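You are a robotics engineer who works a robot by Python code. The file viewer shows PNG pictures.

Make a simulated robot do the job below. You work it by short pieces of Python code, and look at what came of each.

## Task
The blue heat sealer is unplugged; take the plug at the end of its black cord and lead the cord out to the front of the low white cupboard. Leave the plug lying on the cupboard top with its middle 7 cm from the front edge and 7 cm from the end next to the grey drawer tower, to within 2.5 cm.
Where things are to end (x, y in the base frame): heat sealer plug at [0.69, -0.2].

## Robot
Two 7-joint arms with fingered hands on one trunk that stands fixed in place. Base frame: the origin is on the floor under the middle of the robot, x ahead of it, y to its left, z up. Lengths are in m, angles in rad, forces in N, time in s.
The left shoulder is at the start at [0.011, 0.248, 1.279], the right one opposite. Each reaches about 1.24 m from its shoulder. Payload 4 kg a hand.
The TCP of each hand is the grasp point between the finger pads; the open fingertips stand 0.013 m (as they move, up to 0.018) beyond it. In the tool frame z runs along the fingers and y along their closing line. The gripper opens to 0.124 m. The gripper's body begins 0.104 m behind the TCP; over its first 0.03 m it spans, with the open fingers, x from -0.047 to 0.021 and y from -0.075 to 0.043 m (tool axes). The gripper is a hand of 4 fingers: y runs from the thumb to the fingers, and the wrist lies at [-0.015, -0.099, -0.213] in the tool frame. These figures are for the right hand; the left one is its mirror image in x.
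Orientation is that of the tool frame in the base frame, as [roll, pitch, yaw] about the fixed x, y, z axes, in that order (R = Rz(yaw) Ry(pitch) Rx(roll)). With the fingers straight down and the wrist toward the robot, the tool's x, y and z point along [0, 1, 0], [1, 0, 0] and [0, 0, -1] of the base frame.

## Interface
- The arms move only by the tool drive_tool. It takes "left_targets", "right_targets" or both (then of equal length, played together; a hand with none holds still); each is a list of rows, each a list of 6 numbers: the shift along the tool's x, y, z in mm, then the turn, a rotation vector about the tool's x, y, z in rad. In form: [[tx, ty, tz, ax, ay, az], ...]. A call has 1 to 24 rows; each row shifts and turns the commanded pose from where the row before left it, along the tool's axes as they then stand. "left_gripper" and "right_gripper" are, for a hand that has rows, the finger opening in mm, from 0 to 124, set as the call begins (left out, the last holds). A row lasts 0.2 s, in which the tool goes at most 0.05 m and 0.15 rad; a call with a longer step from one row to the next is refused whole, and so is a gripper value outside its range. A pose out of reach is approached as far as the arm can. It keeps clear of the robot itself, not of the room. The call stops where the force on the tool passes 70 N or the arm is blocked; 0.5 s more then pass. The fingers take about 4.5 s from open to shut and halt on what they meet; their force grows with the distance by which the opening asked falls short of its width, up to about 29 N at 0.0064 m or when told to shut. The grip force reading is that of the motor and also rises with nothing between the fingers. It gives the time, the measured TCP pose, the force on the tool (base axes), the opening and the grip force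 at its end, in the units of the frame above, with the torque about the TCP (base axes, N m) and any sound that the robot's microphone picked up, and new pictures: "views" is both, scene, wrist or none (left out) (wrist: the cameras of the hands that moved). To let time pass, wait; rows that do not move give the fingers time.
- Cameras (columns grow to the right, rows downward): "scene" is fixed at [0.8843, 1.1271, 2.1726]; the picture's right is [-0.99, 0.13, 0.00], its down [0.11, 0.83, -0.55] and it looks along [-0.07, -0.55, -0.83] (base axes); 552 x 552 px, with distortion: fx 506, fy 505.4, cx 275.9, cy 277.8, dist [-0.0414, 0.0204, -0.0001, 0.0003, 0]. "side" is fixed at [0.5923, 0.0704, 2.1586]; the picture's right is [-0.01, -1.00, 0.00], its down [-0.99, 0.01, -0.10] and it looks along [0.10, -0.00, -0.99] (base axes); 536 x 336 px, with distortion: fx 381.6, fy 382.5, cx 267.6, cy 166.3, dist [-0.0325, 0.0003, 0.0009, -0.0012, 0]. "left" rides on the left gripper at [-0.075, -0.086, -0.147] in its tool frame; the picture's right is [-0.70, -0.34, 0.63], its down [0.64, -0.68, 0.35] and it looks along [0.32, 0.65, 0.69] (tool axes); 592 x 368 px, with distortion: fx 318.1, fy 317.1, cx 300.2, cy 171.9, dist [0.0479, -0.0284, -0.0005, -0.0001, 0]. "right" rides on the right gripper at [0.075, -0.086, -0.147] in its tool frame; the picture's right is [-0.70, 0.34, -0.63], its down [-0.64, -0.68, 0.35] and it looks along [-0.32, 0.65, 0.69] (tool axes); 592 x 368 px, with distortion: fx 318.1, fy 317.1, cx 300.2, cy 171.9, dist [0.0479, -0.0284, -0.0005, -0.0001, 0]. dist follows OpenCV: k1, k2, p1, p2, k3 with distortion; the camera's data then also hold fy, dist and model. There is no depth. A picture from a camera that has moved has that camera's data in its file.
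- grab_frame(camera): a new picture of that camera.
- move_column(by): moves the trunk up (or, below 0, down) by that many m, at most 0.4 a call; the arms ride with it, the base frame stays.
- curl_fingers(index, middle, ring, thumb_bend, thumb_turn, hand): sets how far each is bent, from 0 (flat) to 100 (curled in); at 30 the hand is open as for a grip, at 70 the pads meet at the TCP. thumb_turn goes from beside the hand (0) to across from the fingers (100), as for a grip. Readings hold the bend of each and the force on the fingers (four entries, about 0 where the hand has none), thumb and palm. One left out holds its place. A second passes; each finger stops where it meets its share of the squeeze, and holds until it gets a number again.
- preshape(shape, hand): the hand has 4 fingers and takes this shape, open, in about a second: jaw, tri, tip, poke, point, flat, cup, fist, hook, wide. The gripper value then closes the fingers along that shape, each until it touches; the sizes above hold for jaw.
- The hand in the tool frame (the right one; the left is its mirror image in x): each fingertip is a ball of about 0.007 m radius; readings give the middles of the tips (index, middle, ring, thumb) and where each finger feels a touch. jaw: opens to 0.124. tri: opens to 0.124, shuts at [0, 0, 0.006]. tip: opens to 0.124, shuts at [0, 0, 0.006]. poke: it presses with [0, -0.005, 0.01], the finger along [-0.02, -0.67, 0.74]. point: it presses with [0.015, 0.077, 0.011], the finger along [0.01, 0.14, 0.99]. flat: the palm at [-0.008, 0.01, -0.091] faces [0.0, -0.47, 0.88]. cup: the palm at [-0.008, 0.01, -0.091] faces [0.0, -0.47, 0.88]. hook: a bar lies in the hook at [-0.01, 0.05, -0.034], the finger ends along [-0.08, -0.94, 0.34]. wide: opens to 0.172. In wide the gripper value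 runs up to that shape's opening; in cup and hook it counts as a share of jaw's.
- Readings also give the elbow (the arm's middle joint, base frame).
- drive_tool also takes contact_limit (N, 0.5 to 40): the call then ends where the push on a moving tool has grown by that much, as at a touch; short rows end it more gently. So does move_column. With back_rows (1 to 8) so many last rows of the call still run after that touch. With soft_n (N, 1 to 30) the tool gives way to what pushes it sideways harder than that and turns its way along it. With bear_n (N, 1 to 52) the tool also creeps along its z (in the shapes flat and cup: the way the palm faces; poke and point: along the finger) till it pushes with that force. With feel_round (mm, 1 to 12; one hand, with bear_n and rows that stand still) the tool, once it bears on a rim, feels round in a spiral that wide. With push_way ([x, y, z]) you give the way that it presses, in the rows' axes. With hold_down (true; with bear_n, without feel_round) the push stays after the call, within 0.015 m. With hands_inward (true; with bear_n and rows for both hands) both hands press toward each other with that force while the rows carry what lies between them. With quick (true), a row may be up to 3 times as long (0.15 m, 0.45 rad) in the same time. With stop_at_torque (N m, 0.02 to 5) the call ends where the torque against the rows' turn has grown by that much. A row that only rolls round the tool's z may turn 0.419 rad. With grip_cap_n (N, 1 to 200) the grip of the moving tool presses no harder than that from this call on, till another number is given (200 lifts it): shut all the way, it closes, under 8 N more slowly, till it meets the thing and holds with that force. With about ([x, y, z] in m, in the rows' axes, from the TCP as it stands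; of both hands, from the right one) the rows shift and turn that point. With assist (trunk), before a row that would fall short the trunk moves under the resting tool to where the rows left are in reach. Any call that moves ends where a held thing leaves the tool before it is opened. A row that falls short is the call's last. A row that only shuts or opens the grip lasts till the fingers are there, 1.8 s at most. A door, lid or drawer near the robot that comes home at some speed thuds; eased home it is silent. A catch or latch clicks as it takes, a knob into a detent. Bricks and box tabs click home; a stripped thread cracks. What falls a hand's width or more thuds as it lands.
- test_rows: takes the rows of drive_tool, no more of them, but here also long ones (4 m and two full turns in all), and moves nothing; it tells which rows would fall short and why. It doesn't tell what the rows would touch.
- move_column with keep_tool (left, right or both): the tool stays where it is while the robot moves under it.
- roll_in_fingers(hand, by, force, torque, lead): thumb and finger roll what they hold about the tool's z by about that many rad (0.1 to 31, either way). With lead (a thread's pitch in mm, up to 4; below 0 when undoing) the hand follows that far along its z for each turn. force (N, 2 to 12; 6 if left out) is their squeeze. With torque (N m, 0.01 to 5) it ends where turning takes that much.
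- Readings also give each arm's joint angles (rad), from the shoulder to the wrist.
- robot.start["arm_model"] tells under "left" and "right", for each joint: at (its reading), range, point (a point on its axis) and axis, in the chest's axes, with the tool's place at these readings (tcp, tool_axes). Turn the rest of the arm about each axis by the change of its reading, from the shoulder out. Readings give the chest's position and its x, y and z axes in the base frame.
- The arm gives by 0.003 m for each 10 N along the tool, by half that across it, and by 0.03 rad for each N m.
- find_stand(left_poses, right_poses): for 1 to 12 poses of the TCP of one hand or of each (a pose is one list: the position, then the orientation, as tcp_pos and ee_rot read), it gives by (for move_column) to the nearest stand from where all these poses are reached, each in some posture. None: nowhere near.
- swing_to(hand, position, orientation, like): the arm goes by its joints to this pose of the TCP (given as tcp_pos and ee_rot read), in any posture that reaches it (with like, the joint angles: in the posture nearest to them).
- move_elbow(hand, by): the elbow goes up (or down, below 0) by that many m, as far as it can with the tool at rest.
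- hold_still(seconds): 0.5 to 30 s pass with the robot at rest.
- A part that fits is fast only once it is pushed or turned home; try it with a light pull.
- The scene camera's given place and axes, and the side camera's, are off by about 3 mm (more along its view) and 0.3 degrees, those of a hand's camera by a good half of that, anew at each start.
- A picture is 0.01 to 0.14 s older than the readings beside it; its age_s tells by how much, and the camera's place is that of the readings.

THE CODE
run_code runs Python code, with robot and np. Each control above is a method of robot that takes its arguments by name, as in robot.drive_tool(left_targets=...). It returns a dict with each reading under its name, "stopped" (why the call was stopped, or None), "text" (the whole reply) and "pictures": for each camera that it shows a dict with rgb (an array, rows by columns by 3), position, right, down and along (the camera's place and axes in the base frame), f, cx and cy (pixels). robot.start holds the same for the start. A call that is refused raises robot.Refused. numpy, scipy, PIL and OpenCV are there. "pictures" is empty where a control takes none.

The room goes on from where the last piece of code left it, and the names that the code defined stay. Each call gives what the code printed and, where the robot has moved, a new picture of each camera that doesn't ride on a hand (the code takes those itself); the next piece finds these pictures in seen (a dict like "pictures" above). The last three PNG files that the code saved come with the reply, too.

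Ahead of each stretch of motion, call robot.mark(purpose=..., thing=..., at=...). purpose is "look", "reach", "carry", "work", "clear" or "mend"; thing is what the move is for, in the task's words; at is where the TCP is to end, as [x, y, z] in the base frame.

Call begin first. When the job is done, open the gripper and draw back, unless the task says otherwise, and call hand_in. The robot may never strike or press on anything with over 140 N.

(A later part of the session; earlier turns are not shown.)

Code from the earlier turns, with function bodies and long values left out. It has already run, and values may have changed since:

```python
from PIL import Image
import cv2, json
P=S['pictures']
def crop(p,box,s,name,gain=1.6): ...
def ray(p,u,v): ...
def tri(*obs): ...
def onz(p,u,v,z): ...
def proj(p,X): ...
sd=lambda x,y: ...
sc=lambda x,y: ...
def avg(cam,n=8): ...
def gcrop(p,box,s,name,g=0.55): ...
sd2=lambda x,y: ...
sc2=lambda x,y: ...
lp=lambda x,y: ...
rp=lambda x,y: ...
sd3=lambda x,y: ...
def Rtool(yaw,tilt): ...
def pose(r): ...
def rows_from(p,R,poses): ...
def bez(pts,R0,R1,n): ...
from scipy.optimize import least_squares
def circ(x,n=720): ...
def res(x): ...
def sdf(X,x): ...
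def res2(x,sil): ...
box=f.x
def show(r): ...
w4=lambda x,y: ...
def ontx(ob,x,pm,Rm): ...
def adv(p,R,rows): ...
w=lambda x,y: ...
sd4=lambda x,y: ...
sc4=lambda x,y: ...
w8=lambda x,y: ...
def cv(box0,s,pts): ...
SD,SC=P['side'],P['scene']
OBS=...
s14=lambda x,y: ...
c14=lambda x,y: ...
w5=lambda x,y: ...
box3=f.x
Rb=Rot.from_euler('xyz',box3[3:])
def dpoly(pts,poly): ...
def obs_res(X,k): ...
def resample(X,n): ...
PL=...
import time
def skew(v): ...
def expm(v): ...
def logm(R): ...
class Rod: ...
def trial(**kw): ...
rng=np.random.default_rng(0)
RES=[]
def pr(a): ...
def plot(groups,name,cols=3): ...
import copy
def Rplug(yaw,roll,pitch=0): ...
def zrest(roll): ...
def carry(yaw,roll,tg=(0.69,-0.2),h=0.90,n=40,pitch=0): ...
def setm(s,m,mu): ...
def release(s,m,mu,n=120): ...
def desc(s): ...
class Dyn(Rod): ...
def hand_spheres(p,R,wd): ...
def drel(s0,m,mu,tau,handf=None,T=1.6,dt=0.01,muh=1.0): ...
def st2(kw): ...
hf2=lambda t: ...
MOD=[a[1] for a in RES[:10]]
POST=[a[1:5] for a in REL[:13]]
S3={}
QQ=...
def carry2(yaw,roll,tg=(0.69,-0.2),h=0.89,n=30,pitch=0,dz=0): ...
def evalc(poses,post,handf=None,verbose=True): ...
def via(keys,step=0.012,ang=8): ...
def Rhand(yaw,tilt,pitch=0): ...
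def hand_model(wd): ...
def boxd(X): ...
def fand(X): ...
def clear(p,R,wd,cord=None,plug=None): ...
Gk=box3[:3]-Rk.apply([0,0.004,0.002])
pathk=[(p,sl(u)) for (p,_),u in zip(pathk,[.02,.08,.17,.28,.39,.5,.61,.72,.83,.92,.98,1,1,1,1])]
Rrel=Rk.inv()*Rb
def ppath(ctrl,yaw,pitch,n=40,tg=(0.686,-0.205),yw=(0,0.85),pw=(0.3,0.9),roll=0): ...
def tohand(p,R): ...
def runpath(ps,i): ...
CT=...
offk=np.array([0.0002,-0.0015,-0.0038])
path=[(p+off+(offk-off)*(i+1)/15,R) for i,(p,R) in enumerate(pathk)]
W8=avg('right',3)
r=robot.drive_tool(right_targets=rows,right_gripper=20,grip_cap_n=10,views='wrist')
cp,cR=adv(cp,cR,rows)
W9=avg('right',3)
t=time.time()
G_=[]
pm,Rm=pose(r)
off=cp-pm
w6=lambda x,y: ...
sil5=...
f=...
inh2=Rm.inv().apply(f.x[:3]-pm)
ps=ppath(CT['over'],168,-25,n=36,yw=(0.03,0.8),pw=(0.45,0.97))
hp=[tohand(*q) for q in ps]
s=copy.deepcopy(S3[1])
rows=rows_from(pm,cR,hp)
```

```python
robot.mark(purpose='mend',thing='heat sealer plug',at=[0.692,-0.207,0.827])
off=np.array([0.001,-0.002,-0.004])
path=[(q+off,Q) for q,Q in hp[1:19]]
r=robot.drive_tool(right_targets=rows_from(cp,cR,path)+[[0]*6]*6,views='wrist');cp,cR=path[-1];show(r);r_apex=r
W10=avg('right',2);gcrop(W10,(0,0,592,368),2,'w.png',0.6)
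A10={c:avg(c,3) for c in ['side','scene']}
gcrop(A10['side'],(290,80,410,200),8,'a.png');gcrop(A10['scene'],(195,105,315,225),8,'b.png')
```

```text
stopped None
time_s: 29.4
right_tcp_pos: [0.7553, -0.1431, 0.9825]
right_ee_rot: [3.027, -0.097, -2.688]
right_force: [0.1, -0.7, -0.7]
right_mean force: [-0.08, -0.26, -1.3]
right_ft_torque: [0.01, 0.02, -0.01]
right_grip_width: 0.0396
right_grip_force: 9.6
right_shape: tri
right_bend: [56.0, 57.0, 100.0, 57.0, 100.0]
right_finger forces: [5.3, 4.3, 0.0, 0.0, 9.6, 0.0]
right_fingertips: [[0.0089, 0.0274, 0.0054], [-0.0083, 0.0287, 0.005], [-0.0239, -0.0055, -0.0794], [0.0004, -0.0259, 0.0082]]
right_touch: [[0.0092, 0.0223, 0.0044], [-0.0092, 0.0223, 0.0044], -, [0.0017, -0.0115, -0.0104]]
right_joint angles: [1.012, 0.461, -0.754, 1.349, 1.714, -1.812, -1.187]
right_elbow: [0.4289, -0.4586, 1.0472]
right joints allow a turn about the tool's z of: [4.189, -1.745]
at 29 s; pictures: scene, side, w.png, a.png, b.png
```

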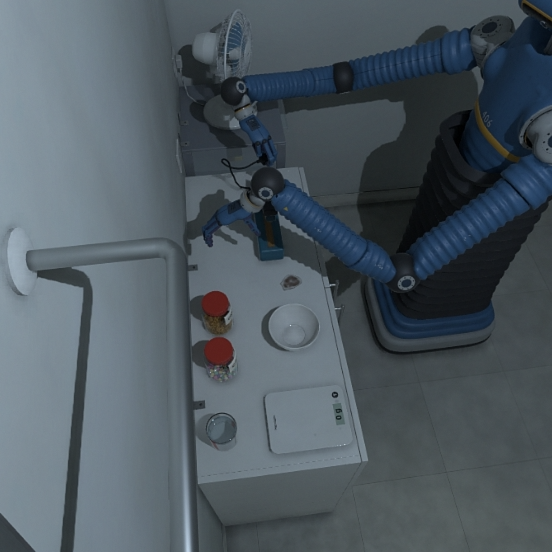

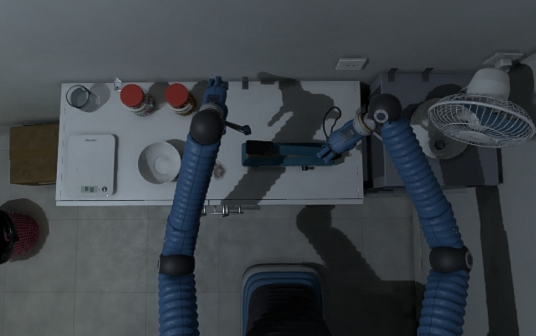

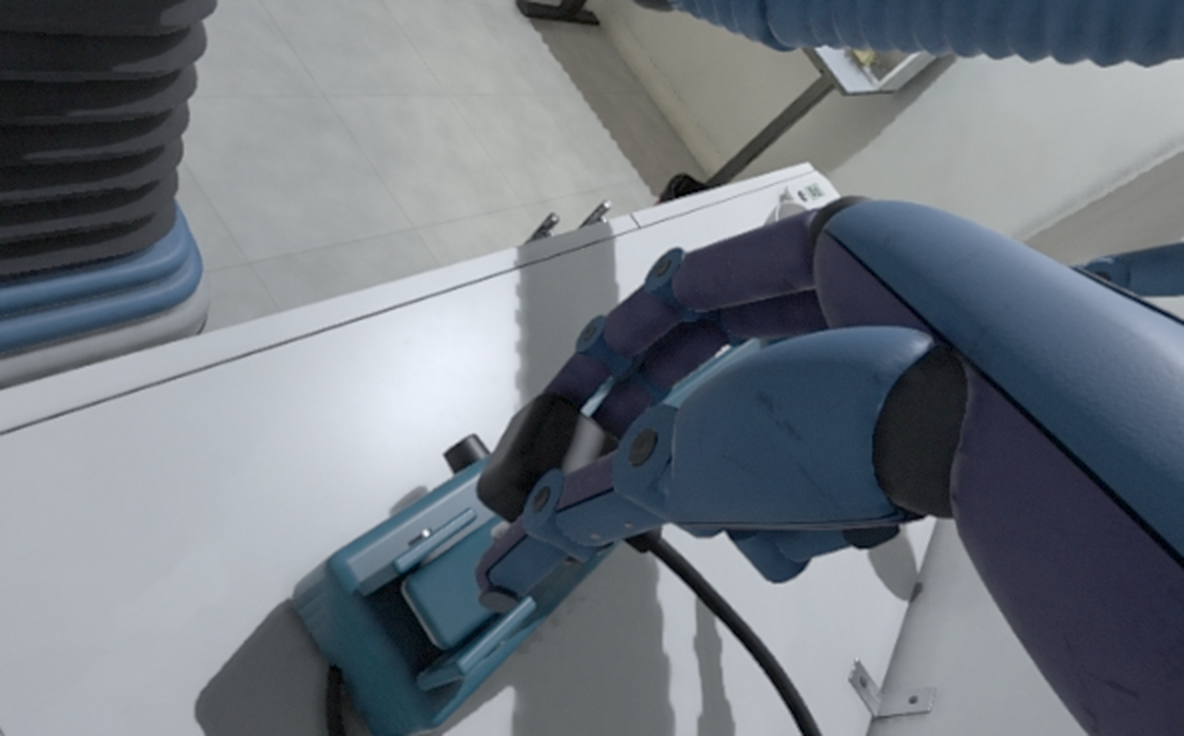

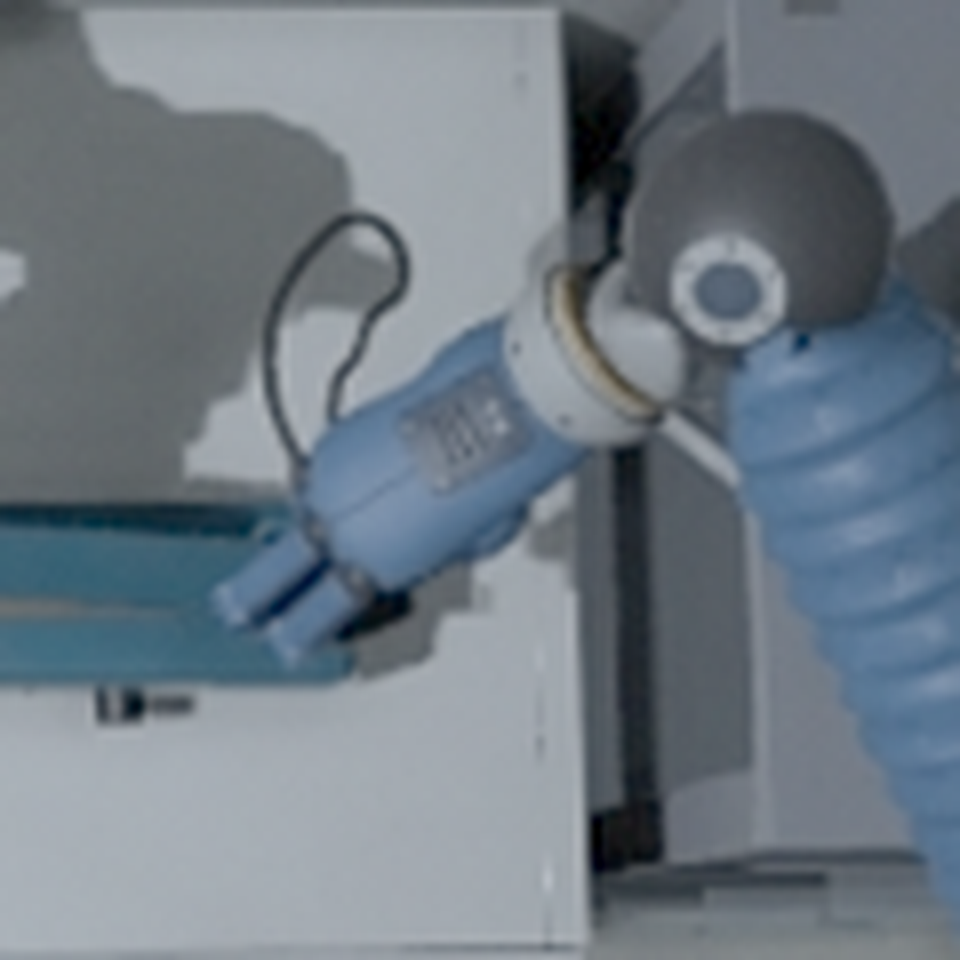

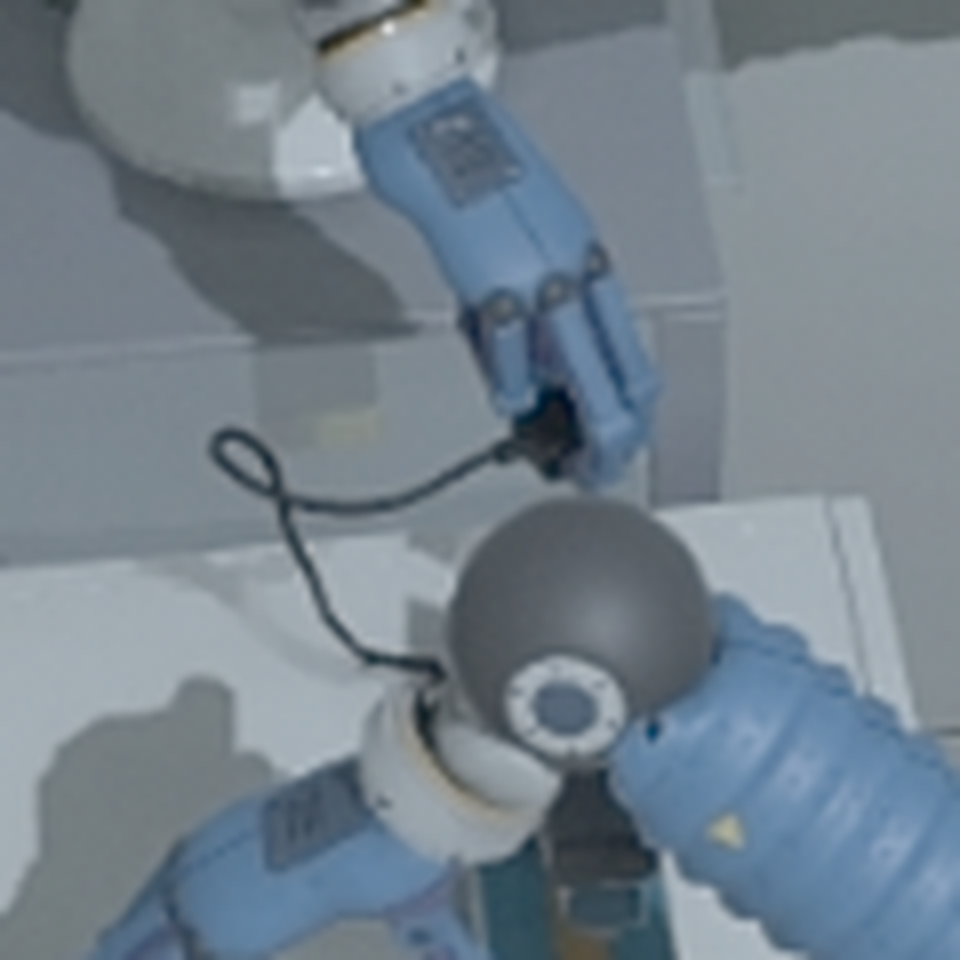

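```python
r=robot.hold_still(seconds=3);show(r);r_apex=r
pm,Rm=pose(r)
OBS[4]=[(SD,cv((290,80),8,[(335,410),(340,375),(360,345),(375,312),(403,280),(395,240),(360,216),(320,240),(285,290),(269,345),(276,410),(300,465)])),
(SC,cv((195,105),8,[(435,667),(375,660),(345,640),(320,595),(295,545),(283,510),(270,462),(235,432),(215,447),(235,473),(310,505),(360,509),(420,494),(470,467),(495,455)])),
(W10,cv((0,0),2,[(660,550),(710,598),(760,655),(810,732),(335,675),(334,730)]))]
PL[4]=(pm+Rm.apply(inh2),Rm*Rrel)
H4=ps[:18]+[PL[4]]
G_=[]
for i in S3:
    s=copy.deepcopy(S3[i]);s.go(H4);print(i,round(1000*np.sqrt((obs_res(s.X(),4)**2).mean()),1),s.F.round(3),(s.M*1000).round(1));G_.append(s.X())
def overlay(Xs,Aset,name):
    ims=[]
    for c,b in (('side',(290,80)),('scene',(195,105))):
        im=(255*(np.clip(Aset[c]['rgb']/200.,0,1))**.55).astype(np.uint8)[b[1]:b[1]+120,b[0]:b[0]+120];im=cv2.resize(im,None,fx=6,fy=6,interpolation=cv2.INTER_CUBIC)
        for X,col in zip(Xs,[(255,0,0),(0,0,255),(0,200,0),(255,200,0)]):
            cv2.polylines(im,[((proj(P[c],X)+.5-b)*6).astype(np.int32)],False,col,1)
        ims.append(im)
    Image.fromarray(np.hstack(ims)).save(name)
overlay(G_,A10,'p.png')
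```

```text
stopped None
time_s: 32.4
right_tcp_pos: [0.7553, -0.1431, 0.9825]
right_ee_rot: [3.027, -0.097, -2.688]
right_force: [0.1, 0.1, -0.8]
right_mean force: [0.27, -0.2, -1.03]
right_ft_torque: [-0.02, 0.03, -0.05]
right_grip_width: 0.0393
right_grip_force: 10.1
right_shape: tri
right_bend: [56.0, 56.0, 100.0, 57.0, 100.0]
right_finger forces: [5.3, 4.7, 0.1, 0.1, 9.9, 0.0]
right_fingertips: [[0.0098, 0.0286, 0.0058], [-0.0083, 0.0287, 0.005], [-0.0239, -0.0055, -0.0794], [-0.0002, -0.0251, 0.0078]]
right_touch: [[0.0093, 0.0226, 0.0047], [-0.0088, 0.0227, 0.005], -, [0.0016, -0.0112, -0.0102]]
right_joint angles: [1.012, 0.461, -0.754, 1.349, 1.714, -1.812, -1.187]
right_elbow: [0.4289, -0.4586, 1.0472]
1 6.9 [ 0.063  0.007 -0.106] [ 1.6  7.4 -2. ]
2 6.0 [ 0.052 -0.001 -0.07 ] [ 0.   4.1 -1.7]
3 6.2 [ 0.045 -0.006 -0.071] [-0.4  4.3 -1.7]
5 6.5 [ 0.059 -0.001 -0.077] [ 0.2  4.6 -1.9]
7 6.3 [ 0.05  -0.005 -0.085] [-0.2  5.4 -1.8]
9 6.6 [ 0.066 -0.002 -0.083] [ 0.3  4.9 -2.3]
at 32 s; pictures: scene, side, p.png
```

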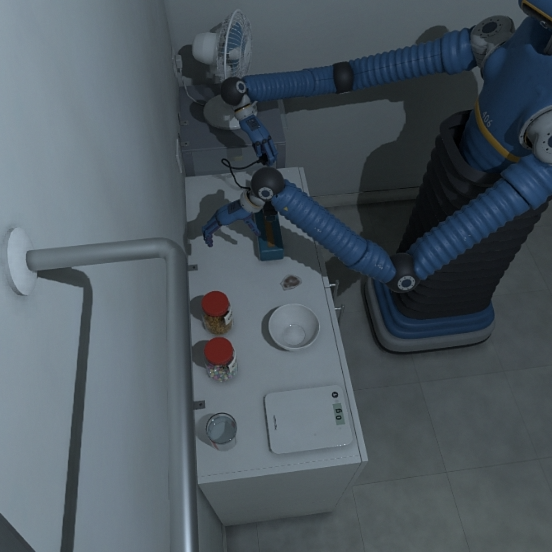

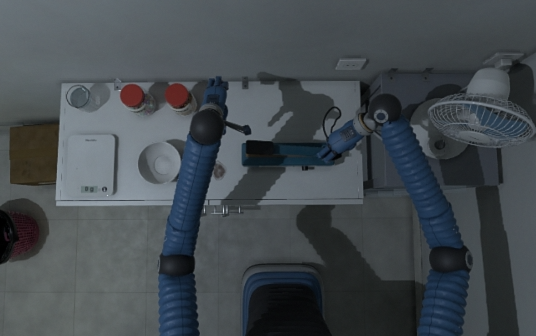

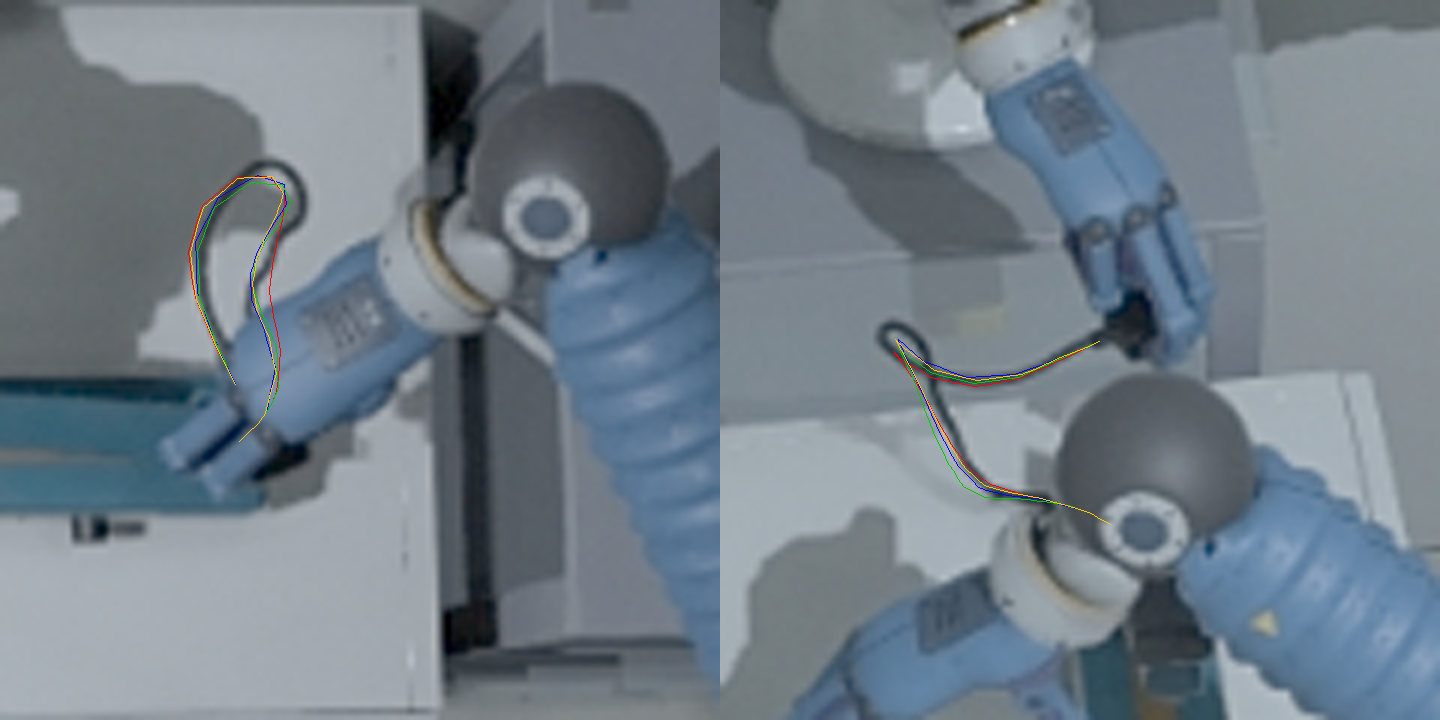

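```python
def trial4(**kw):
    s,o=trial(**kw);s.go(H4);s.hist.append((s.X(),s.F.copy(),s.M.copy(),s.Eel));return s,np.r_[o,round(1000*np.sqrt((obs_res(s.X(),4)**2).mean()),1)]
RES4=[];t=time.time()
for a in RES[:15]:
    s,o=trial4(**a[1]);RES4.append((float(np.sqrt((o**2).mean())),a[1],o,s.hist))
def refine(T):
    while time.time()-t<T:
        RES4.sort(key=lambda a:a[0])
        b=dict(RES4[int(rng.integers(0,8))][1]);mf=b['Mf']/b['EI']
        b['N']=int(np.clip(b['N']+rng.integers(-2,3),8,22));b['fix']=float(np.clip(b['fix']+rng.normal()*0.008,0.001,0.08));b['EI']=float(b['EI']*np.exp(rng.normal()*0.4));b['g']=float(b['g']*np.exp(rng.normal()*0.4))
        b['Mf']=float(b['EI']*max(0,mf+rng.normal()*3));b['muc']=float(np.clip(b['muc']+rng.normal()*.2,.1,1.2));b['rest']=float(np.clip(b['rest']+rng.normal()*.1,.3,1))
        s,o=trial4(**b);RES4.append((float(np.sqrt((o**2).mean())),b,o,s.hist))
    RES4.sort(key=lambda a:a[0])
refine(55)
for a in RES4[:10]: pr(a)
```

```text
3.8 {'N': 14, 'fix': 0.0368, 'EI': 0.0003, 'g': 2.0133, 'Mf': 0.0036, 'rho': 0.03, 'muc': 0.218, 'rest': 0.9199} [3.2 3.9 3.1 4.8] [([0.03, -0.11, -0.01], [0.3, -2.5, -8.7]), ([0.02, -0.09, -0.03], [3.1, -1.4, 1.7]), ([0.05, -0.0, -0.07], [0.2, 4.5, -1.5])]
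3.9 {'N': 14, 'fix': 0.0378, 'EI': 0.0003, 'g': 1.8585, 'Mf': 0.0037, 'rho': 0.03, 'muc': 0.3658, 'rest': 0.9221} [3.4 3.8 2.9 5. ] [([0.03, -0.1, -0.01], [0.7, -1.9, -7.9]), ([0.02, -0.09, -0.04], [3.4, -1.3, 1.5]), ([0.04, -0.0, -0.07], [0.0, 4.3, -1.4])]
3.9 {'N': 15, 'fix': 0.0352, 'EI': 0.0003, 'g': 1.7051, 'Mf': 0.0038, 'rho': 0.03, 'muc': 0.2689, 'rest': 1.0} [3.6 3.5 3.1 5. ] [([0.03, -0.1, -0.02], [0.7, -1.5, -8.1]), ([0.02, -0.08, -0.04], [3.5, -1.2, 1.3]), ([0.05, -0.0, -0.07], [-0.2, 4.2, -1.6])]
4.1 {'N': 17, 'fix': 0.0354, 'EI': 0.0003, 'g': 1.7332, 'Mf': 0.0035, 'rho': 0.03, 'muc': 0.229, 'rest': 1.0} [4.1 3.  3.3 5.4] [([0.03, -0.09, -0.02], [0.9, -1.0, -7.5]), ([0.02, -0.08, -0.04], [3.7, -1.2, 1.2]), ([0.04, -0.0, -0.07], [-0.3, 4.2, -1.5])]
4.1 {'N': 13, 'fix': 0.0461, 'EI': np.float64(0.0004), 'g': np.float64(1.9414), 'Mf': np.float64(0.0041), 'rho': 0.03, 'muc': 0.4227, 'rest': 0.9319} [3.8 4.2 3.  5.1] [([0.04, -0.12, 0.01], [-0.2, -4.1, -9.3]), ([0.04, -0.09, -0.03], [2.8, -1.5, 2.6]), ([0.06, -0.01, -0.09], [0.2, 5.6, -2.4])]
4.2 {'N': 15, 'fix': 0.0319, 'EI': 0.0004, 'g': 1.6592, 'Mf': 0.0044, 'rho': 0.03, 'muc': 0.2295, 'rest': 0.9885} [3.1 5.1 2.7 5.2] [([0.03, -0.14, 0.02], [-0.9, -5.1, -12.0]), ([0.03, -0.12, -0.02], [2.3, -1.6, 2.4]), ([0.06, -0.01, -0.08], [0.2, 4.7, -2.3])]
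4.2 {'N': 15, 'fix': 0.0398, 'EI': np.float64(0.0003), 'g': np.float64(1.5687), 'Mf': np.float64(0.0028), 'rho': 0.03, 'muc': 0.6004, 'rest': 1.0} [4.  2.8 3.2 6. ] [([0.03, -0.09, -0.02], [0.6, -1.4, -7.4]), ([0.02, -0.08, -0.03], [2.1, -1.1, 1.2]), ([0.05, -0.0, -0.07], [-0.3, 4.5, -1.6])]
4.2 {'N': 14, 'fix': 0.0262, 'EI': np.float64(0.0004), 'g': np.float64(1.479), 'Mf': np.float64(0.003), 'rho': 0.03, 'muc': 0.3844, 'rest': 0.9916} [2.7 4.5 2.9 6. ] [([0.02, -0.13, -0.0], [-0.5, -3.5, -10.2]), ([0.02, -0.11, -0.02], [1.1, -1.6, 1.5]), ([0.05, -0.0, -0.07], [0.0, 4.1, -1.7])]
4.2 {'N': 15, 'fix': 0.032, 'EI': 0.0003, 'g': 2.9825, 'Mf': 0.0034, 'rho': 0.03, 'muc': 0.1, 'rest': 1.0} [3.7 4.  4.5 4.7] [([0.02, -0.1, -0.02], [0.7, -1.2, -8.4]), ([0.02, -0.09, -0.04], [3.5, -1.2, 1.3]), ([0.05, -0.0, -0.08], [0.1, 4.6, -1.4])]
4.3 {'N': 13, 'fix': 0.0347, 'EI': 0.0004, 'g': 1.5478, 'Mf': 0.0021, 'rho': 0.03, 'muc': 0.5099, 'rest': 1.0} [3.  3.9 2.5 6.5] [([0.04, -0.14, 0.0], [-0.8, -4.3, -10.7]), ([0.03, -0.12, -0.02], [1.4, -1.6, 1.8]), ([0.06, -0.0, -0.08], [0.1, 5.1, -2.1])]
at 32 s; pictures: none, as the robot has not moved
```

```python
t=time.time();refine(55)
for a in RES4[:10]: pr(a)
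overlay([a[3][3][0] for a in RES4[:4]],A10,'p.png')
```

```text
3.8 {'N': 14, 'fix': 0.0368, 'EI': 0.0003, 'g': 2.0133, 'Mf': 0.0036, 'rho': 0.03, 'muc': 0.218, 'rest': 0.9199} [3.2 3.9 3.1 4.8] [([0.03, -0.11, -0.01], [0.3, -2.5, -8.7]), ([0.02, -0.09, -0.03], [3.1, -1.4, 1.7]), ([0.05, -0.0, -0.07], [0.2, 4.5, -1.5])]
3.9 {'N': 14, 'fix': 0.0378, 'EI': 0.0003, 'g': 1.8585, 'Mf': 0.0037, 'rho': 0.03, 'muc': 0.3658, 'rest': 0.9221} [3.4 3.8 2.9 5. ] [([0.03, -0.1, -0.01], [0.7, -1.9, -7.9]), ([0.02, -0.09, -0.04], [3.4, -1.3, 1.5]), ([0.04, -0.0, -0.07], [0.0, 4.3, -1.4])]
3.9 {'N': 19, 'fix': 0.034, 'EI': 0.0003, 'g': 2.3217, 'Mf': 0.0035, 'rho': 0.03, 'muc': 0.3984, 'rest': 0.8513} [3.2 3.7 3.4 4.9] [([0.03, -0.1, -0.01], [0.7, -1.8, -7.8]), ([0.02, -0.08, -0.04], [3.5, -1.3, 1.5]), ([0.04, 0.0, -0.07], [0.3, 4.6, -1.2])]
3.9 {'N': 15, 'fix': 0.0352, 'EI': 0.0003, 'g': 1.7051, 'Mf': 0.0038, 'rho': 0.03, 'muc': 0.2689, 'rest': 1.0} [3.6 3.5 3.1 5. ] [([0.03, -0.1, -0.02], [0.7, -1.5, -8.1]), ([0.02, -0.08, -0.04], [3.5, -1.2, 1.3]), ([0.05, -0.0, -0.07], [-0.2, 4.2, -1.6])]
3.9 {'N': 19, 'fix': 0.0304, 'EI': 0.0003, 'g': 1.7682, 'Mf': 0.0043, 'rho': 0.03, 'muc': 0.1314, 'rest': 1.0} [3.5 3.8 3.  5. ] [([0.02, -0.09, -0.02], [1.0, -0.9, -7.8]), ([0.01, -0.08, -0.04], [3.9, -1.1, 1.1]), ([0.04, -0.0, -0.07], [-0.3, 4.0, -1.4])]
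3.9 {'N': 16, 'fix': 0.0329, 'EI': 0.0003, 'g': 2.5968, 'Mf': 0.0037, 'rho': 0.03, 'muc': 0.2148, 'rest': 0.9303} [3.4 3.7 4.5 3.9] [([0.02, -0.1, -0.02], [0.8, -1.3, -8.2]), ([0.02, -0.08, -0.04], [3.5, -1.3, 1.4]), ([0.04, -0.0, -0.07], [0.2, 4.4, -1.3])]
4.0 {'N': 15, 'fix': 0.0397, 'EI': 0.0003, 'g': 2.5556, 'Mf': 0.0043, 'rho': 0.03, 'muc': 0.2995, 'rest': 1.0} [4.  3.8 3.3 4.7] [([0.03, -0.11, -0.01], [0.3, -2.4, -9.2]), ([0.02, -0.09, -0.03], [3.2, -1.3, 1.8]), ([0.05, -0.01, -0.09], [0.1, 5.2, -2.1])]
4.0 {'N': 18, 'fix': 0.0343, 'EI': 0.0003, 'g': 2.1211, 'Mf': 0.0049, 'rho': 0.03, 'muc': 0.1, 'rest': 0.8413} [3.4 4.9 3.5 4.2] [([0.03, -0.12, 0.0], [0.1, -3.3, -9.6]), ([0.03, -0.09, -0.03], [3.0, -1.4, 2.0]), ([0.05, -0.0, -0.07], [0.5, 4.6, -1.6])]
4.1 {'N': 17, 'fix': 0.0354, 'EI': 0.0003, 'g': 1.7332, 'Mf': 0.0035, 'rho': 0.03, 'muc': 0.229, 'rest': 1.0} [4.1 3.  3.3 5.4] [([0.03, -0.09, -0.02], [0.9, -1.0, -7.5]), ([0.02, -0.08, -0.04], [3.7, -1.2, 1.2]), ([0.04, -0.0, -0.07], [-0.3, 4.2, -1.5])]
4.1 {'N': 13, 'fix': 0.0461, 'EI': np.float64(0.0004), 'g': np.float64(1.9414), 'Mf': np.float64(0.0041), 'rho': 0.03, 'muc': 0.4227, 'rest': 0.9319} [3.8 4.2 3.  5.1] [([0.04, -0.12, 0.01], [-0.2, -4.1, -9.3]), ([0.04, -0.09, -0.03], [2.8, -1.5, 2.6]), ([0.06, -0.01, -0.09], [0.2, 5.6, -2.4])]
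at 32 s; pictures: p.png
```

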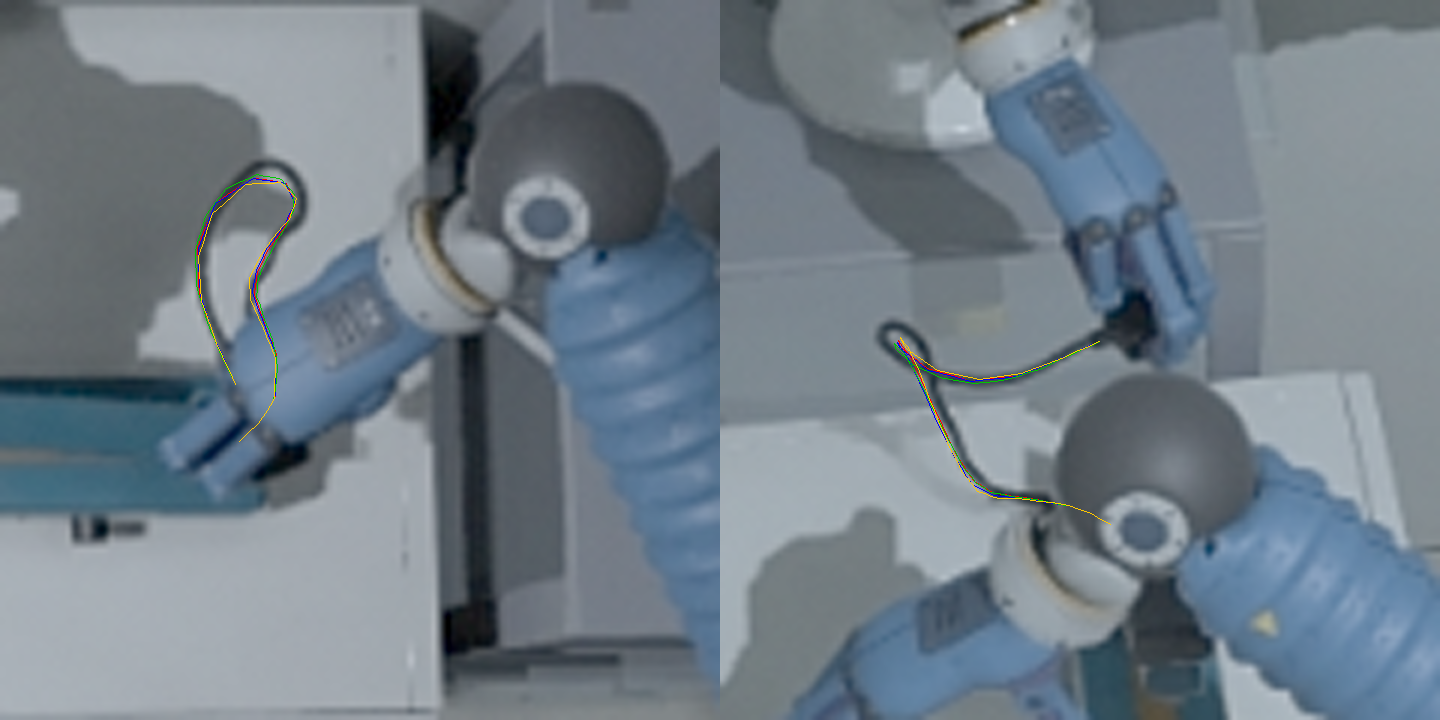

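```python
M4=[RES4[0][1],RES4[3][1],MOD[1],MOD[2],MOD[9]]
S4=[trial4(**k)[0] for k in M4]
for s in S4: setm(s,0.008,0.3)
def down(yaw,pitch,roll=0,tg=(0.688,-0.204),ctrl=([0.70,-0.14,0.975],[0.685,-0.185,0.89]),n=18,yend=0.65):
    z=0.799-Rplug(yaw,roll,pitch).apply(QQ)[:,2].min()
    pts=bez([PL[4][0]]+list(ctrl)+[[tg[0],tg[1],z]],Rb,Rb,n);out=[]
    sm=lambda u,w_:(lambda v:0.6*v+0.4*(3*v*v-2*v**3))(np.clip((u-w_[0])/(w_[1]-w_[0]),0,1))
    for i,(p,_) in enumerate(pts):
        u=(i+1)/n;out.append((p,Rplug(115.7+(yaw-115.7)*sm(u,(0,yend)),roll*sm(u,(0,.9)),-3+(pitch+3)*sm(u,(0,.9)))))
    return out
def ev4(ps,mm=((10,.45),(20,.25),(40,.15))):
    o=[];Fs=[]
    for s0 in S4:
        s=copy.deepcopy(s0);s.go(ps);Fs.append(np.r_[s.F*100,s.M*1000].round(0).astype(int).tolist())
        for a,mu in mm: o.append(drel(s,a*s.EI,mu,0.05))
    print('  F,M',Fs);print('  err',[int(1000*np.hypot(*(q.plug()[0][:2]-[.69,-.2]))) for q in o]);print('  ',[desc(q) for q in o[1::3]]);return o
t=time.time()
for yaw,pit in [(140,-25),(155,-25),(168,-25),(185,-25),(168,-12),(168,-38)]:
    print(yaw,pit);ev4(down(yaw,pit))
print(time.time()-t)
```

```text
140 -25
  F,M [[2, 4, 5, 1, -3, 1], [2, 3, 5, 1, -3, 1], [5, 8, 6, 0, -2, 3], [3, 4, 5, 1, -3, 1], [5, 5, 6, 2, -4, 1]]
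  err [29, 36, 37, 26, 32, 38, 28, 35, 40, 37, 34, 40, 36, 42, 40]
   ['(0.712,-0.171,0.820) y144 p-46 r0', '(0.712,-0.176,0.818) y141 p-50 r-0', '(0.719,-0.179,0.820) y162 p-44 r-1', '(0.714,-0.175,0.818) y144 p-52 r0', '(0.725,-0.176,0.818) y142 p-54 r-3']
155 -25
  F,M [[2, 4, 5, 0, -2, 0], [2, 3, 5, 1, -2, 0], [5, 7, 6, 0, 0, 1], [3, 4, 5, 1, -2, 0], [5, 6, 5, 2, -3, 0]]
  err [31, 37, 44, 33, 37, 40, 17, 28, 38, 42, 43, 40, 43, 40, 41]
   ['(0.711,-0.169,0.825) y157 p-32 r3', '(0.711,-0.169,0.825) y154 p-33 r7', '(0.710,-0.180,0.824) y165 p-34 r-0', '(0.713,-0.163,0.821) y150 p-42 r0', '(0.715,-0.168,0.819) y152 p-48 r3']
168 -25
  F,M [[3, 4, 5, 0, -1, -1], [3, 3, 5, 0, -1, -1], [5, 5, 5, 1, 0, -2], [3, 4, 5, 0, -1, -1], [5, 6, 5, 1, -1, -1]]
  err [23, 29, 44, 24, 31, 46, 21, 22, 37, 35, 43, 61, 45, 43, 43]
   ['(0.702,-0.173,0.827) y162 p-23 r6', '(0.705,-0.172,0.828) y162 p-22 r10', '(0.702,-0.181,0.825) y165 p-30 r-0', '(0.712,-0.162,0.826) y166 p-28 r2', '(0.714,-0.164,0.822) y153 p-41 r-0']
185 -25
  F,M [[5, 3, 5, 1, 0, -4], [6, 3, 5, 2, 0, -4], [20, 14, 12, 4, 6, -12], [6, 4, 5, 2, 0, -4], [6, 5, 5, 2, 0, -4]]
  err [30, 33, 35, 19, 34, 36, 28, 28, 49, 38, 47, 59, 48, 56, 74]
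   ['(0.705,-0.170,0.825) y171 p-29 r1', '(0.707,-0.170,0.827) y170 p-25 r7', '(0.699,-0.173,0.825) y166 p-29 r-0', '(0.712,-0.159,0.824) y170 p-32 r0', '(0.711,-0.148,0.822) y161 p-40 r0']
168 -12
  F,M [[3, 4, 5, 2, -2, -1], [3, 3, 5, 0, -2, 0], [20, 20, 23, 13, 0, -8], [3, 3, 5, 2, -2, 0], [4, 5, 5, 4, -3, -1]]
  err [22, 29, 29, 0, 15, 14, 20, 21, 26, 32, 32, 40, 40, 39, 42]
   ['(0.706,-0.176,0.828) y165 p-22 r5', '(0.698,-0.187,0.829) y165 p-14 r7', '(0.703,-0.183,0.826) y166 p-27 r-0', '(0.708,-0.173,0.827) y166 p-21 r4', '(0.714,-0.169,0.825) y165 p-32 r0']
168 -38
  F,M [[3, 3, 5, 0, 0, -1], [3, 3, 5, 0, -1, -1], [6, 6, 6, 0, 2, -1], [3, 4, 5, 0, -1, -1], [5, 5, 5, 1, 0, -2]]
  err [38, 50, 53, 36, 42, 42, 38, 44, 43, 52, 56, 50, 43, 44, 40]
   ['(0.710,-0.154,0.822) y154 p-41 r0', '(0.712,-0.164,0.822) y155 p-41 r5', '(0.710,-0.160,0.821) y157 p-44 r-0', '(0.709,-0.146,0.820) y148 p-45 r0', '(0.711,-0.161,0.818) y147 p-50 r-2']
35.79695415496826
at 32 s; pictures: none, as the robot has not moved
```

```python
def setm(s,m,mu):
    s.m=m;s.w[s.nc]=m*9.81
    if np.ndim(mu): s.mus[s.nc:]=mu[1];s.mus[s.nc+1:s.nc+3]=mu[0]
    else: s.mus[s.nc:]=mu
cand=[a for a in RES4 if a[0]<4.8 and a[1]['N']<=16];print(len(cand))
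print([(round(a[0],1),round(a[1]['Mf']/a[1]['EI'],1)) for a in cand])
S2b={};REL2=[]
def samp(T):
    t=time.time()
    while time.time()-t<T:
        i=int(rng.integers(len(cand)));kw=cand[i][1]
        if i not in S2b: S2b[i]=st2(kw)
        a=10**rng.uniform(1.0,1.8);mu=10**rng.uniform(-1.3,-0.2);tau=10**rng.uniform(-2,-0.8)
        s=drel(S2b[i],a*kw['EI'],(mu,max(mu,0.5)),tau,hf2);REL2.append((float(np.linalg.norm(s.plug()[0]-PL[3][0])),i,a,mu,tau,desc(s),1000*np.sqrt((obs_res(s.X(),3)**2).mean())))
samp(55)
```

```text
48
[(3.8, 11.6), (3.9, 13.3), (3.9, 13.0), (3.9, 13.7), (4.0, 13.2), (4.1, np.float64(11.1)), (4.1, 19.9), (4.2, 13.0), (4.2, 9.9), (4.2, np.float64(9.6)), (4.2, np.float64(7.7)), (4.2, 11.8), (4.3, 4.8), (4.3, 14.9), (4.3, 12.3), (4.3, np.float64(11.6)), (4.4, 10.3), (4.4, np.float64(11.2)), (4.4, 13.8), (4.4, 10.0), (4.4, 18.4), (4.4, np.float64(7.8)), (4.5, np.float64(4.5)), (4.5, 10.3), (4.5, 8.6), (4.5, 12.7), (4.5, np.float64(5.1)), (4.5, 11.1), (4.5, 14.4), (4.5, np.float64(3.2)), (4.6, np.float64(7.4)), (4.6, 11.4), (4.6, np.float64(3.4)), (4.6, 19.2), (4.6, 15.0), (4.6, 14.7), (4.6, 10.1), (4.7, 6.6), (4.7, 13.7), (4.7, 7.4), (4.7, 9.0), (4.7, np.float64(11.0)), (4.7, 12.0), (4.7, 7.5), (4.8, 12.9), (4.8, np.float64(7.7)), (4.8, 12.2), (4.8, 15.8)]
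at 32 s; pictures: none, as the robot has not moved
```

```python
samp(57)
```

```text
at 32 s; pictures: none, as the robot has not moved
```

```python
samp(55);REL2.sort();print(len(REL2))
for a in REL2[:45]: kw=cand[a[1]][1];print(round(a[0],3),a[1],'Mf',round(kw['Mf']/kw['EI'],1),'muc',round(kw['muc'],2),'m/EI',round(a[2],1),'mu',round(a[3],2),'tau',round(a[4],3),a[5],round(a[6],1))
```

```text
309
0.008 23 Mf 10.3 muc 0.27 m/EI 39.1 mu 0.07 tau 0.014 (0.798,-0.205,0.826) y22 p24 r0 6.7
0.009 36 Mf 10.1 muc 0.29 m/EI 38.3 mu 0.1 tau 0.14 (0.793,-0.204,0.827) y27 p23 r0 6.9
0.009 36 Mf 10.1 muc 0.29 m/EI 30.1 mu 0.11 tau 0.051 (0.802,-0.204,0.827) y21 p22 r0 7.0
0.009 8 Mf 9.9 muc 0.23 m/EI 18.1 mu 0.11 tau 0.157 (0.792,-0.206,0.830) y23 p5 r-23 4.2
0.01 27 Mf 11.1 muc 0.49 m/EI 45.3 mu 0.06 tau 0.011 (0.800,-0.208,0.830) y23 p8 r-20 6.5
0.011 19 Mf 10.0 muc 0.51 m/EI 22.4 mu 0.11 tau 0.1 (0.802,-0.207,0.830) y20 p2 r-30 6.5
0.011 1 Mf 13.3 muc 0.37 m/EI 18.8 mu 0.11 tau 0.014 (0.791,-0.207,0.830) y25 p11 r-16 4.4
0.011 35 Mf 14.7 muc 0.1 m/EI 17.7 mu 0.05 tau 0.012 (0.789,-0.205,0.829) y24 p-3 r-32 3.3
0.011 4 Mf 13.2 muc 0.3 m/EI 10.4 mu 0.11 tau 0.017 (0.790,-0.206,0.829) y29 p17 r-11 7.3
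0.011 31 Mf 11.4 muc 0.1 m/EI 28.7 mu 0.05 tau 0.017 (0.802,-0.208,0.828) y16 p15 r-0 4.1
0.011 17 Mf 11.2 muc 0.76 m/EI 41.9 mu 0.06 tau 0.025 (0.794,-0.209,0.828) y20 p16 r0 4.4
0.012 23 Mf 10.3 muc 0.27 m/EI 40.0 mu 0.05 tau 0.03 (0.805,-0.205,0.826) y18 p24 r0 6.9
0.012 5 Mf 11.1 muc 0.42 m/EI 18.6 mu 0.1 tau 0.137 (0.802,-0.209,0.830) y23 p8 r-23 8.1
0.012 42 Mf 12.0 muc 0.47 m/EI 29.2 mu 0.08 tau 0.02 (0.789,-0.206,0.827) y24 p23 r0 8.7
0.013 4 Mf 13.2 muc 0.3 m/EI 15.0 mu 0.09 tau 0.028 (0.787,-0.206,0.829) y30 p18 r-9 7.1
0.013 5 Mf 11.1 muc 0.42 m/EI 53.2 mu 0.07 tau 0.035 (0.800,-0.210,0.827) y24 p20 r0 7.7
0.013 40 Mf 9.0 muc 0.3 m/EI 27.8 mu 0.1 tau 0.036 (0.786,-0.205,0.829) y28 p-2 r-37 7.2
0.013 44 Mf 12.9 muc 0.19 m/EI 10.6 mu 0.23 tau 0.085 (0.792,-0.210,0.829) y29 p17 r-16 8.6
0.014 35 Mf 14.7 muc 0.1 m/EI 12.7 mu 0.07 tau 0.077 (0.785,-0.205,0.829) y26 p-3 r-32 3.6
0.014 19 Mf 10.0 muc 0.51 m/EI 13.2 mu 0.28 tau 0.041 (0.787,-0.208,0.830) y27 p2 r-29 4.6
0.014 43 Mf 7.5 muc 0.59 m/EI 60.1 mu 0.06 tau 0.103 (0.805,-0.210,0.827) y18 p22 r0 5.4
0.015 1 Mf 13.3 muc 0.37 m/EI 11.2 mu 0.08 tau 0.058 (0.807,-0.209,0.830) y17 p11 r-16 5.6
0.015 17 Mf 11.2 muc 0.76 m/EI 15.0 mu 0.1 tau 0.109 (0.788,-0.209,0.830) y22 p4 r-30 4.8
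0.015 14 Mf 12.3 muc 0.54 m/EI 12.1 mu 0.17 tau 0.113 (0.791,-0.212,0.830) y31 p13 r-21 9.1
0.015 45 Mf 7.7 muc 0.91 m/EI 14.3 mu 0.31 tau 0.129 (0.798,-0.212,0.827) y16 p21 r0 8.1
0.015 2 Mf 13.0 muc 0.27 m/EI 25.8 mu 0.07 tau 0.014 (0.784,-0.205,0.828) y29 p15 r-3 4.9
0.015 37 Mf 6.6 muc 0.39 m/EI 19.6 mu 0.15 tau 0.023 (0.801,-0.212,0.828) y9 p17 r0 7.2
0.015 1 Mf 13.3 muc 0.37 m/EI 58.2 mu 0.06 tau 0.017 (0.785,-0.206,0.827) y30 p20 r0 4.6
0.015 36 Mf 10.1 muc 0.29 m/EI 11.0 mu 0.21 tau 0.012 (0.810,-0.205,0.827) y16 p19 r-1 7.0
0.016 45 Mf 7.7 muc 0.91 m/EI 11.0 mu 0.44 tau 0.027 (0.797,-0.213,0.827) y15 p21 r0 9.0
0.016 24 Mf 8.6 muc 0.28 m/EI 17.1 mu 0.11 tau 0.031 (0.803,-0.211,0.825) y9 p-12 r-49 5.7
0.016 11 Mf 11.8 muc 0.1 m/EI 29.0 mu 0.07 tau 0.047 (0.806,-0.210,0.826) y16 p24 r0 7.6
0.016 2 Mf 13.0 muc 0.27 m/EI 18.4 mu 0.08 tau 0.041 (0.783,-0.205,0.829) y30 p13 r-10 4.9
0.016 41 Mf 11.0 muc 0.97 m/EI 46.7 mu 0.06 tau 0.024 (0.785,-0.209,0.830) y25 p9 r-14 4.4
0.016 11 Mf 11.8 muc 0.1 m/EI 25.2 mu 0.06 tau 0.112 (0.807,-0.210,0.826) y16 p23 r0 7.7
0.016 17 Mf 11.2 muc 0.76 m/EI 10.6 mu 0.15 tau 0.113 (0.784,-0.209,0.830) y24 p4 r-30 5.0
0.017 31 Mf 11.4 muc 0.1 m/EI 44.0 mu 0.05 tau 0.08 (0.783,-0.206,0.828) y29 p16 r0 4.0
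0.017 9 Mf 9.6 muc 0.6 m/EI 10.9 mu 0.21 tau 0.092 (0.783,-0.207,0.830) y24 p7 r-21 5.0
0.018 21 Mf 7.8 muc 0.51 m/EI 15.0 mu 0.3 tau 0.027 (0.792,-0.214,0.827) y21 p20 r0 6.5
0.018 35 Mf 14.7 muc 0.1 m/EI 12.8 mu 0.1 tau 0.075 (0.781,-0.205,0.829) y28 p-3 r-32 4.2
0.018 46 Mf 12.2 muc 0.1 m/EI 17.9 mu 0.11 tau 0.027 (0.813,-0.207,0.830) y14 p11 r-8 5.7
0.018 25 Mf 12.7 muc 0.1 m/EI 51.0 mu 0.07 tau 0.024 (0.780,-0.203,0.829) y34 p9 r-0 6.1
0.018 3 Mf 13.7 muc 0.21 m/EI 13.9 mu 0.2 tau 0.024 (0.782,-0.208,0.829) y29 p17 r-9 6.2
0.019 22 Mf 4.5 muc 1.13 m/EI 58.7 mu 0.09 tau 0.105 (0.790,-0.215,0.827) y16 p20 r0 6.9
0.019 16 Mf 10.3 muc 0.65 m/EI 48.8 mu 0.05 tau 0.036 (0.781,-0.208,0.828) y26 p16 r0 4.9
at 32 s; pictures: none, as the robot has not moved
```

```python
sel=[a for a in REL2[:45] if a[2]>=18][:40]
POST2=[sel[i] for i in (0,1,3,4,5,7,8,14,15,18)]+[a for a in REL2[:30] if a[3]>0.25][:2]
S5={}
for a in POST2:
    if a[1] not in S5: S5[a[1]]=trial4(**cand[a[1]][1])[0];setm(S5[a[1]],0.008,0.1)
print([(a[1],round(a[2]),round(a[3],2)) for a in POST2])
def ev5(ps,mub=(0.45,),handf=None,post=POST2,v=True):
    o=[];Fs=[]
    for a in post:
        s=copy.deepcopy(S5[a[1]]);s.go(ps);Fs.append(np.r_[s.F,s.M]/s.EI)
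        for mb in mub: o.append(drel(s,a[2]*s.EI,(a[3],mb),a[4],handf))
    e=[int(1000*np.hypot(*(q.plug()[0][:2]-[.69,-.2]))) for q in o]
    if v: print('  F,M/EI',np.median(Fs,0).round(0),'err',e);print('  ',[desc(q) for q in o[:4]])
    return o,e
t=time.time();G_=[]
for yaw,pit,ro in [(168,-25,0),(145,-54,0),(125,-54,0),(105,-54,0),(160,-54,0)]:
    print(yaw,pit,ro);o,e=ev5(down(yaw,pit,ro,ctrl=([0.71,-0.16,0.975],[0.685,-0.2,0.89])));G_.append([q.X() for q in o[:4]])
print(time.time()-t);plot(G_,'p.png')
```

```text
[(23, 39, 0.07), (36, 38, 0.1), (8, 18, 0.11), (27, 45, 0.06), (19, 22, 0.11), (31, 29, 0.05), (17, 42, 0.06), (43, 60, 0.06), (2, 26, 0.07), (11, 29, 0.07), (19, 13, 0.28), (45, 14, 0.31)]
168 -25 0
  F,M/EI [ 94. 100. 153.   3.  -4.  -3.] err [83, 16, 70, 50, 66, 45, 49, 47, 54, 78, 49, 17]
   ['(0.708,-0.118,0.818) y139 p-51 r-0', '(0.693,-0.184,0.826) y164 p-27 r0', '(0.708,-0.132,0.819) y141 p-49 r0', '(0.710,-0.153,0.818) y151 p-51 r0']
145 -54 0
  F,M/EI [ 84.  75. 166.   1.  -1.   0.] err [2, 19, 32, 3, 17, 6, 5, 3, 7, 3, 43, 40]
   ['(0.689,-0.202,0.818) y146 p-54 r0', '(0.702,-0.185,0.818) y151 p-51 r-0', '(0.718,-0.184,0.818) y133 p-66 r-0', '(0.688,-0.204,0.818) y145 p-54 r-0']
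125 -54 0
  F,M/EI [ 87.  69. 176.   2.  -3.   3.] err [1, 10, 29, 4, 18, 11, 6, 3, 9, 7, 54, 41]
   ['(0.691,-0.201,0.818) y132 p-56 r-0', '(0.698,-0.193,0.818) y141 p-51 r-0', '(0.720,-0.196,0.821) y93 p-68 r-34', '(0.689,-0.204,0.818) y125 p-54 r-0']
105 -54 0
  F,M/EI [106.  47. 179.   2.  -2.   4.] err [2, 4, 38, 4, 21, 44, 16, 3, 31, 14, 73, 84]
   ['(0.691,-0.202,0.818) y111 p-56 r-0', '(0.694,-0.200,0.818) y121 p-53 r-0', '(0.719,-0.225,0.821) y45 p-36 r-94', '(0.689,-0.204,0.818) y106 p-54 r-0']
160 -54 0
  F,M/EI [ 91.  77. 157.  -0.   1.  -2.] err [0, 42, 27, 3, 17, 14, 7, 1, 8, 2, 44, 43]
   ['(0.690,-0.199,0.818) y159 p-51 r0', '(0.710,-0.162,0.818) y152 p-51 r-0', '(0.711,-0.183,0.818) y146 p-62 r0', '(0.689,-0.203,0.818) y159 p-54 r0']
25.8942129611969
at 32 s; pictures: p.png
```

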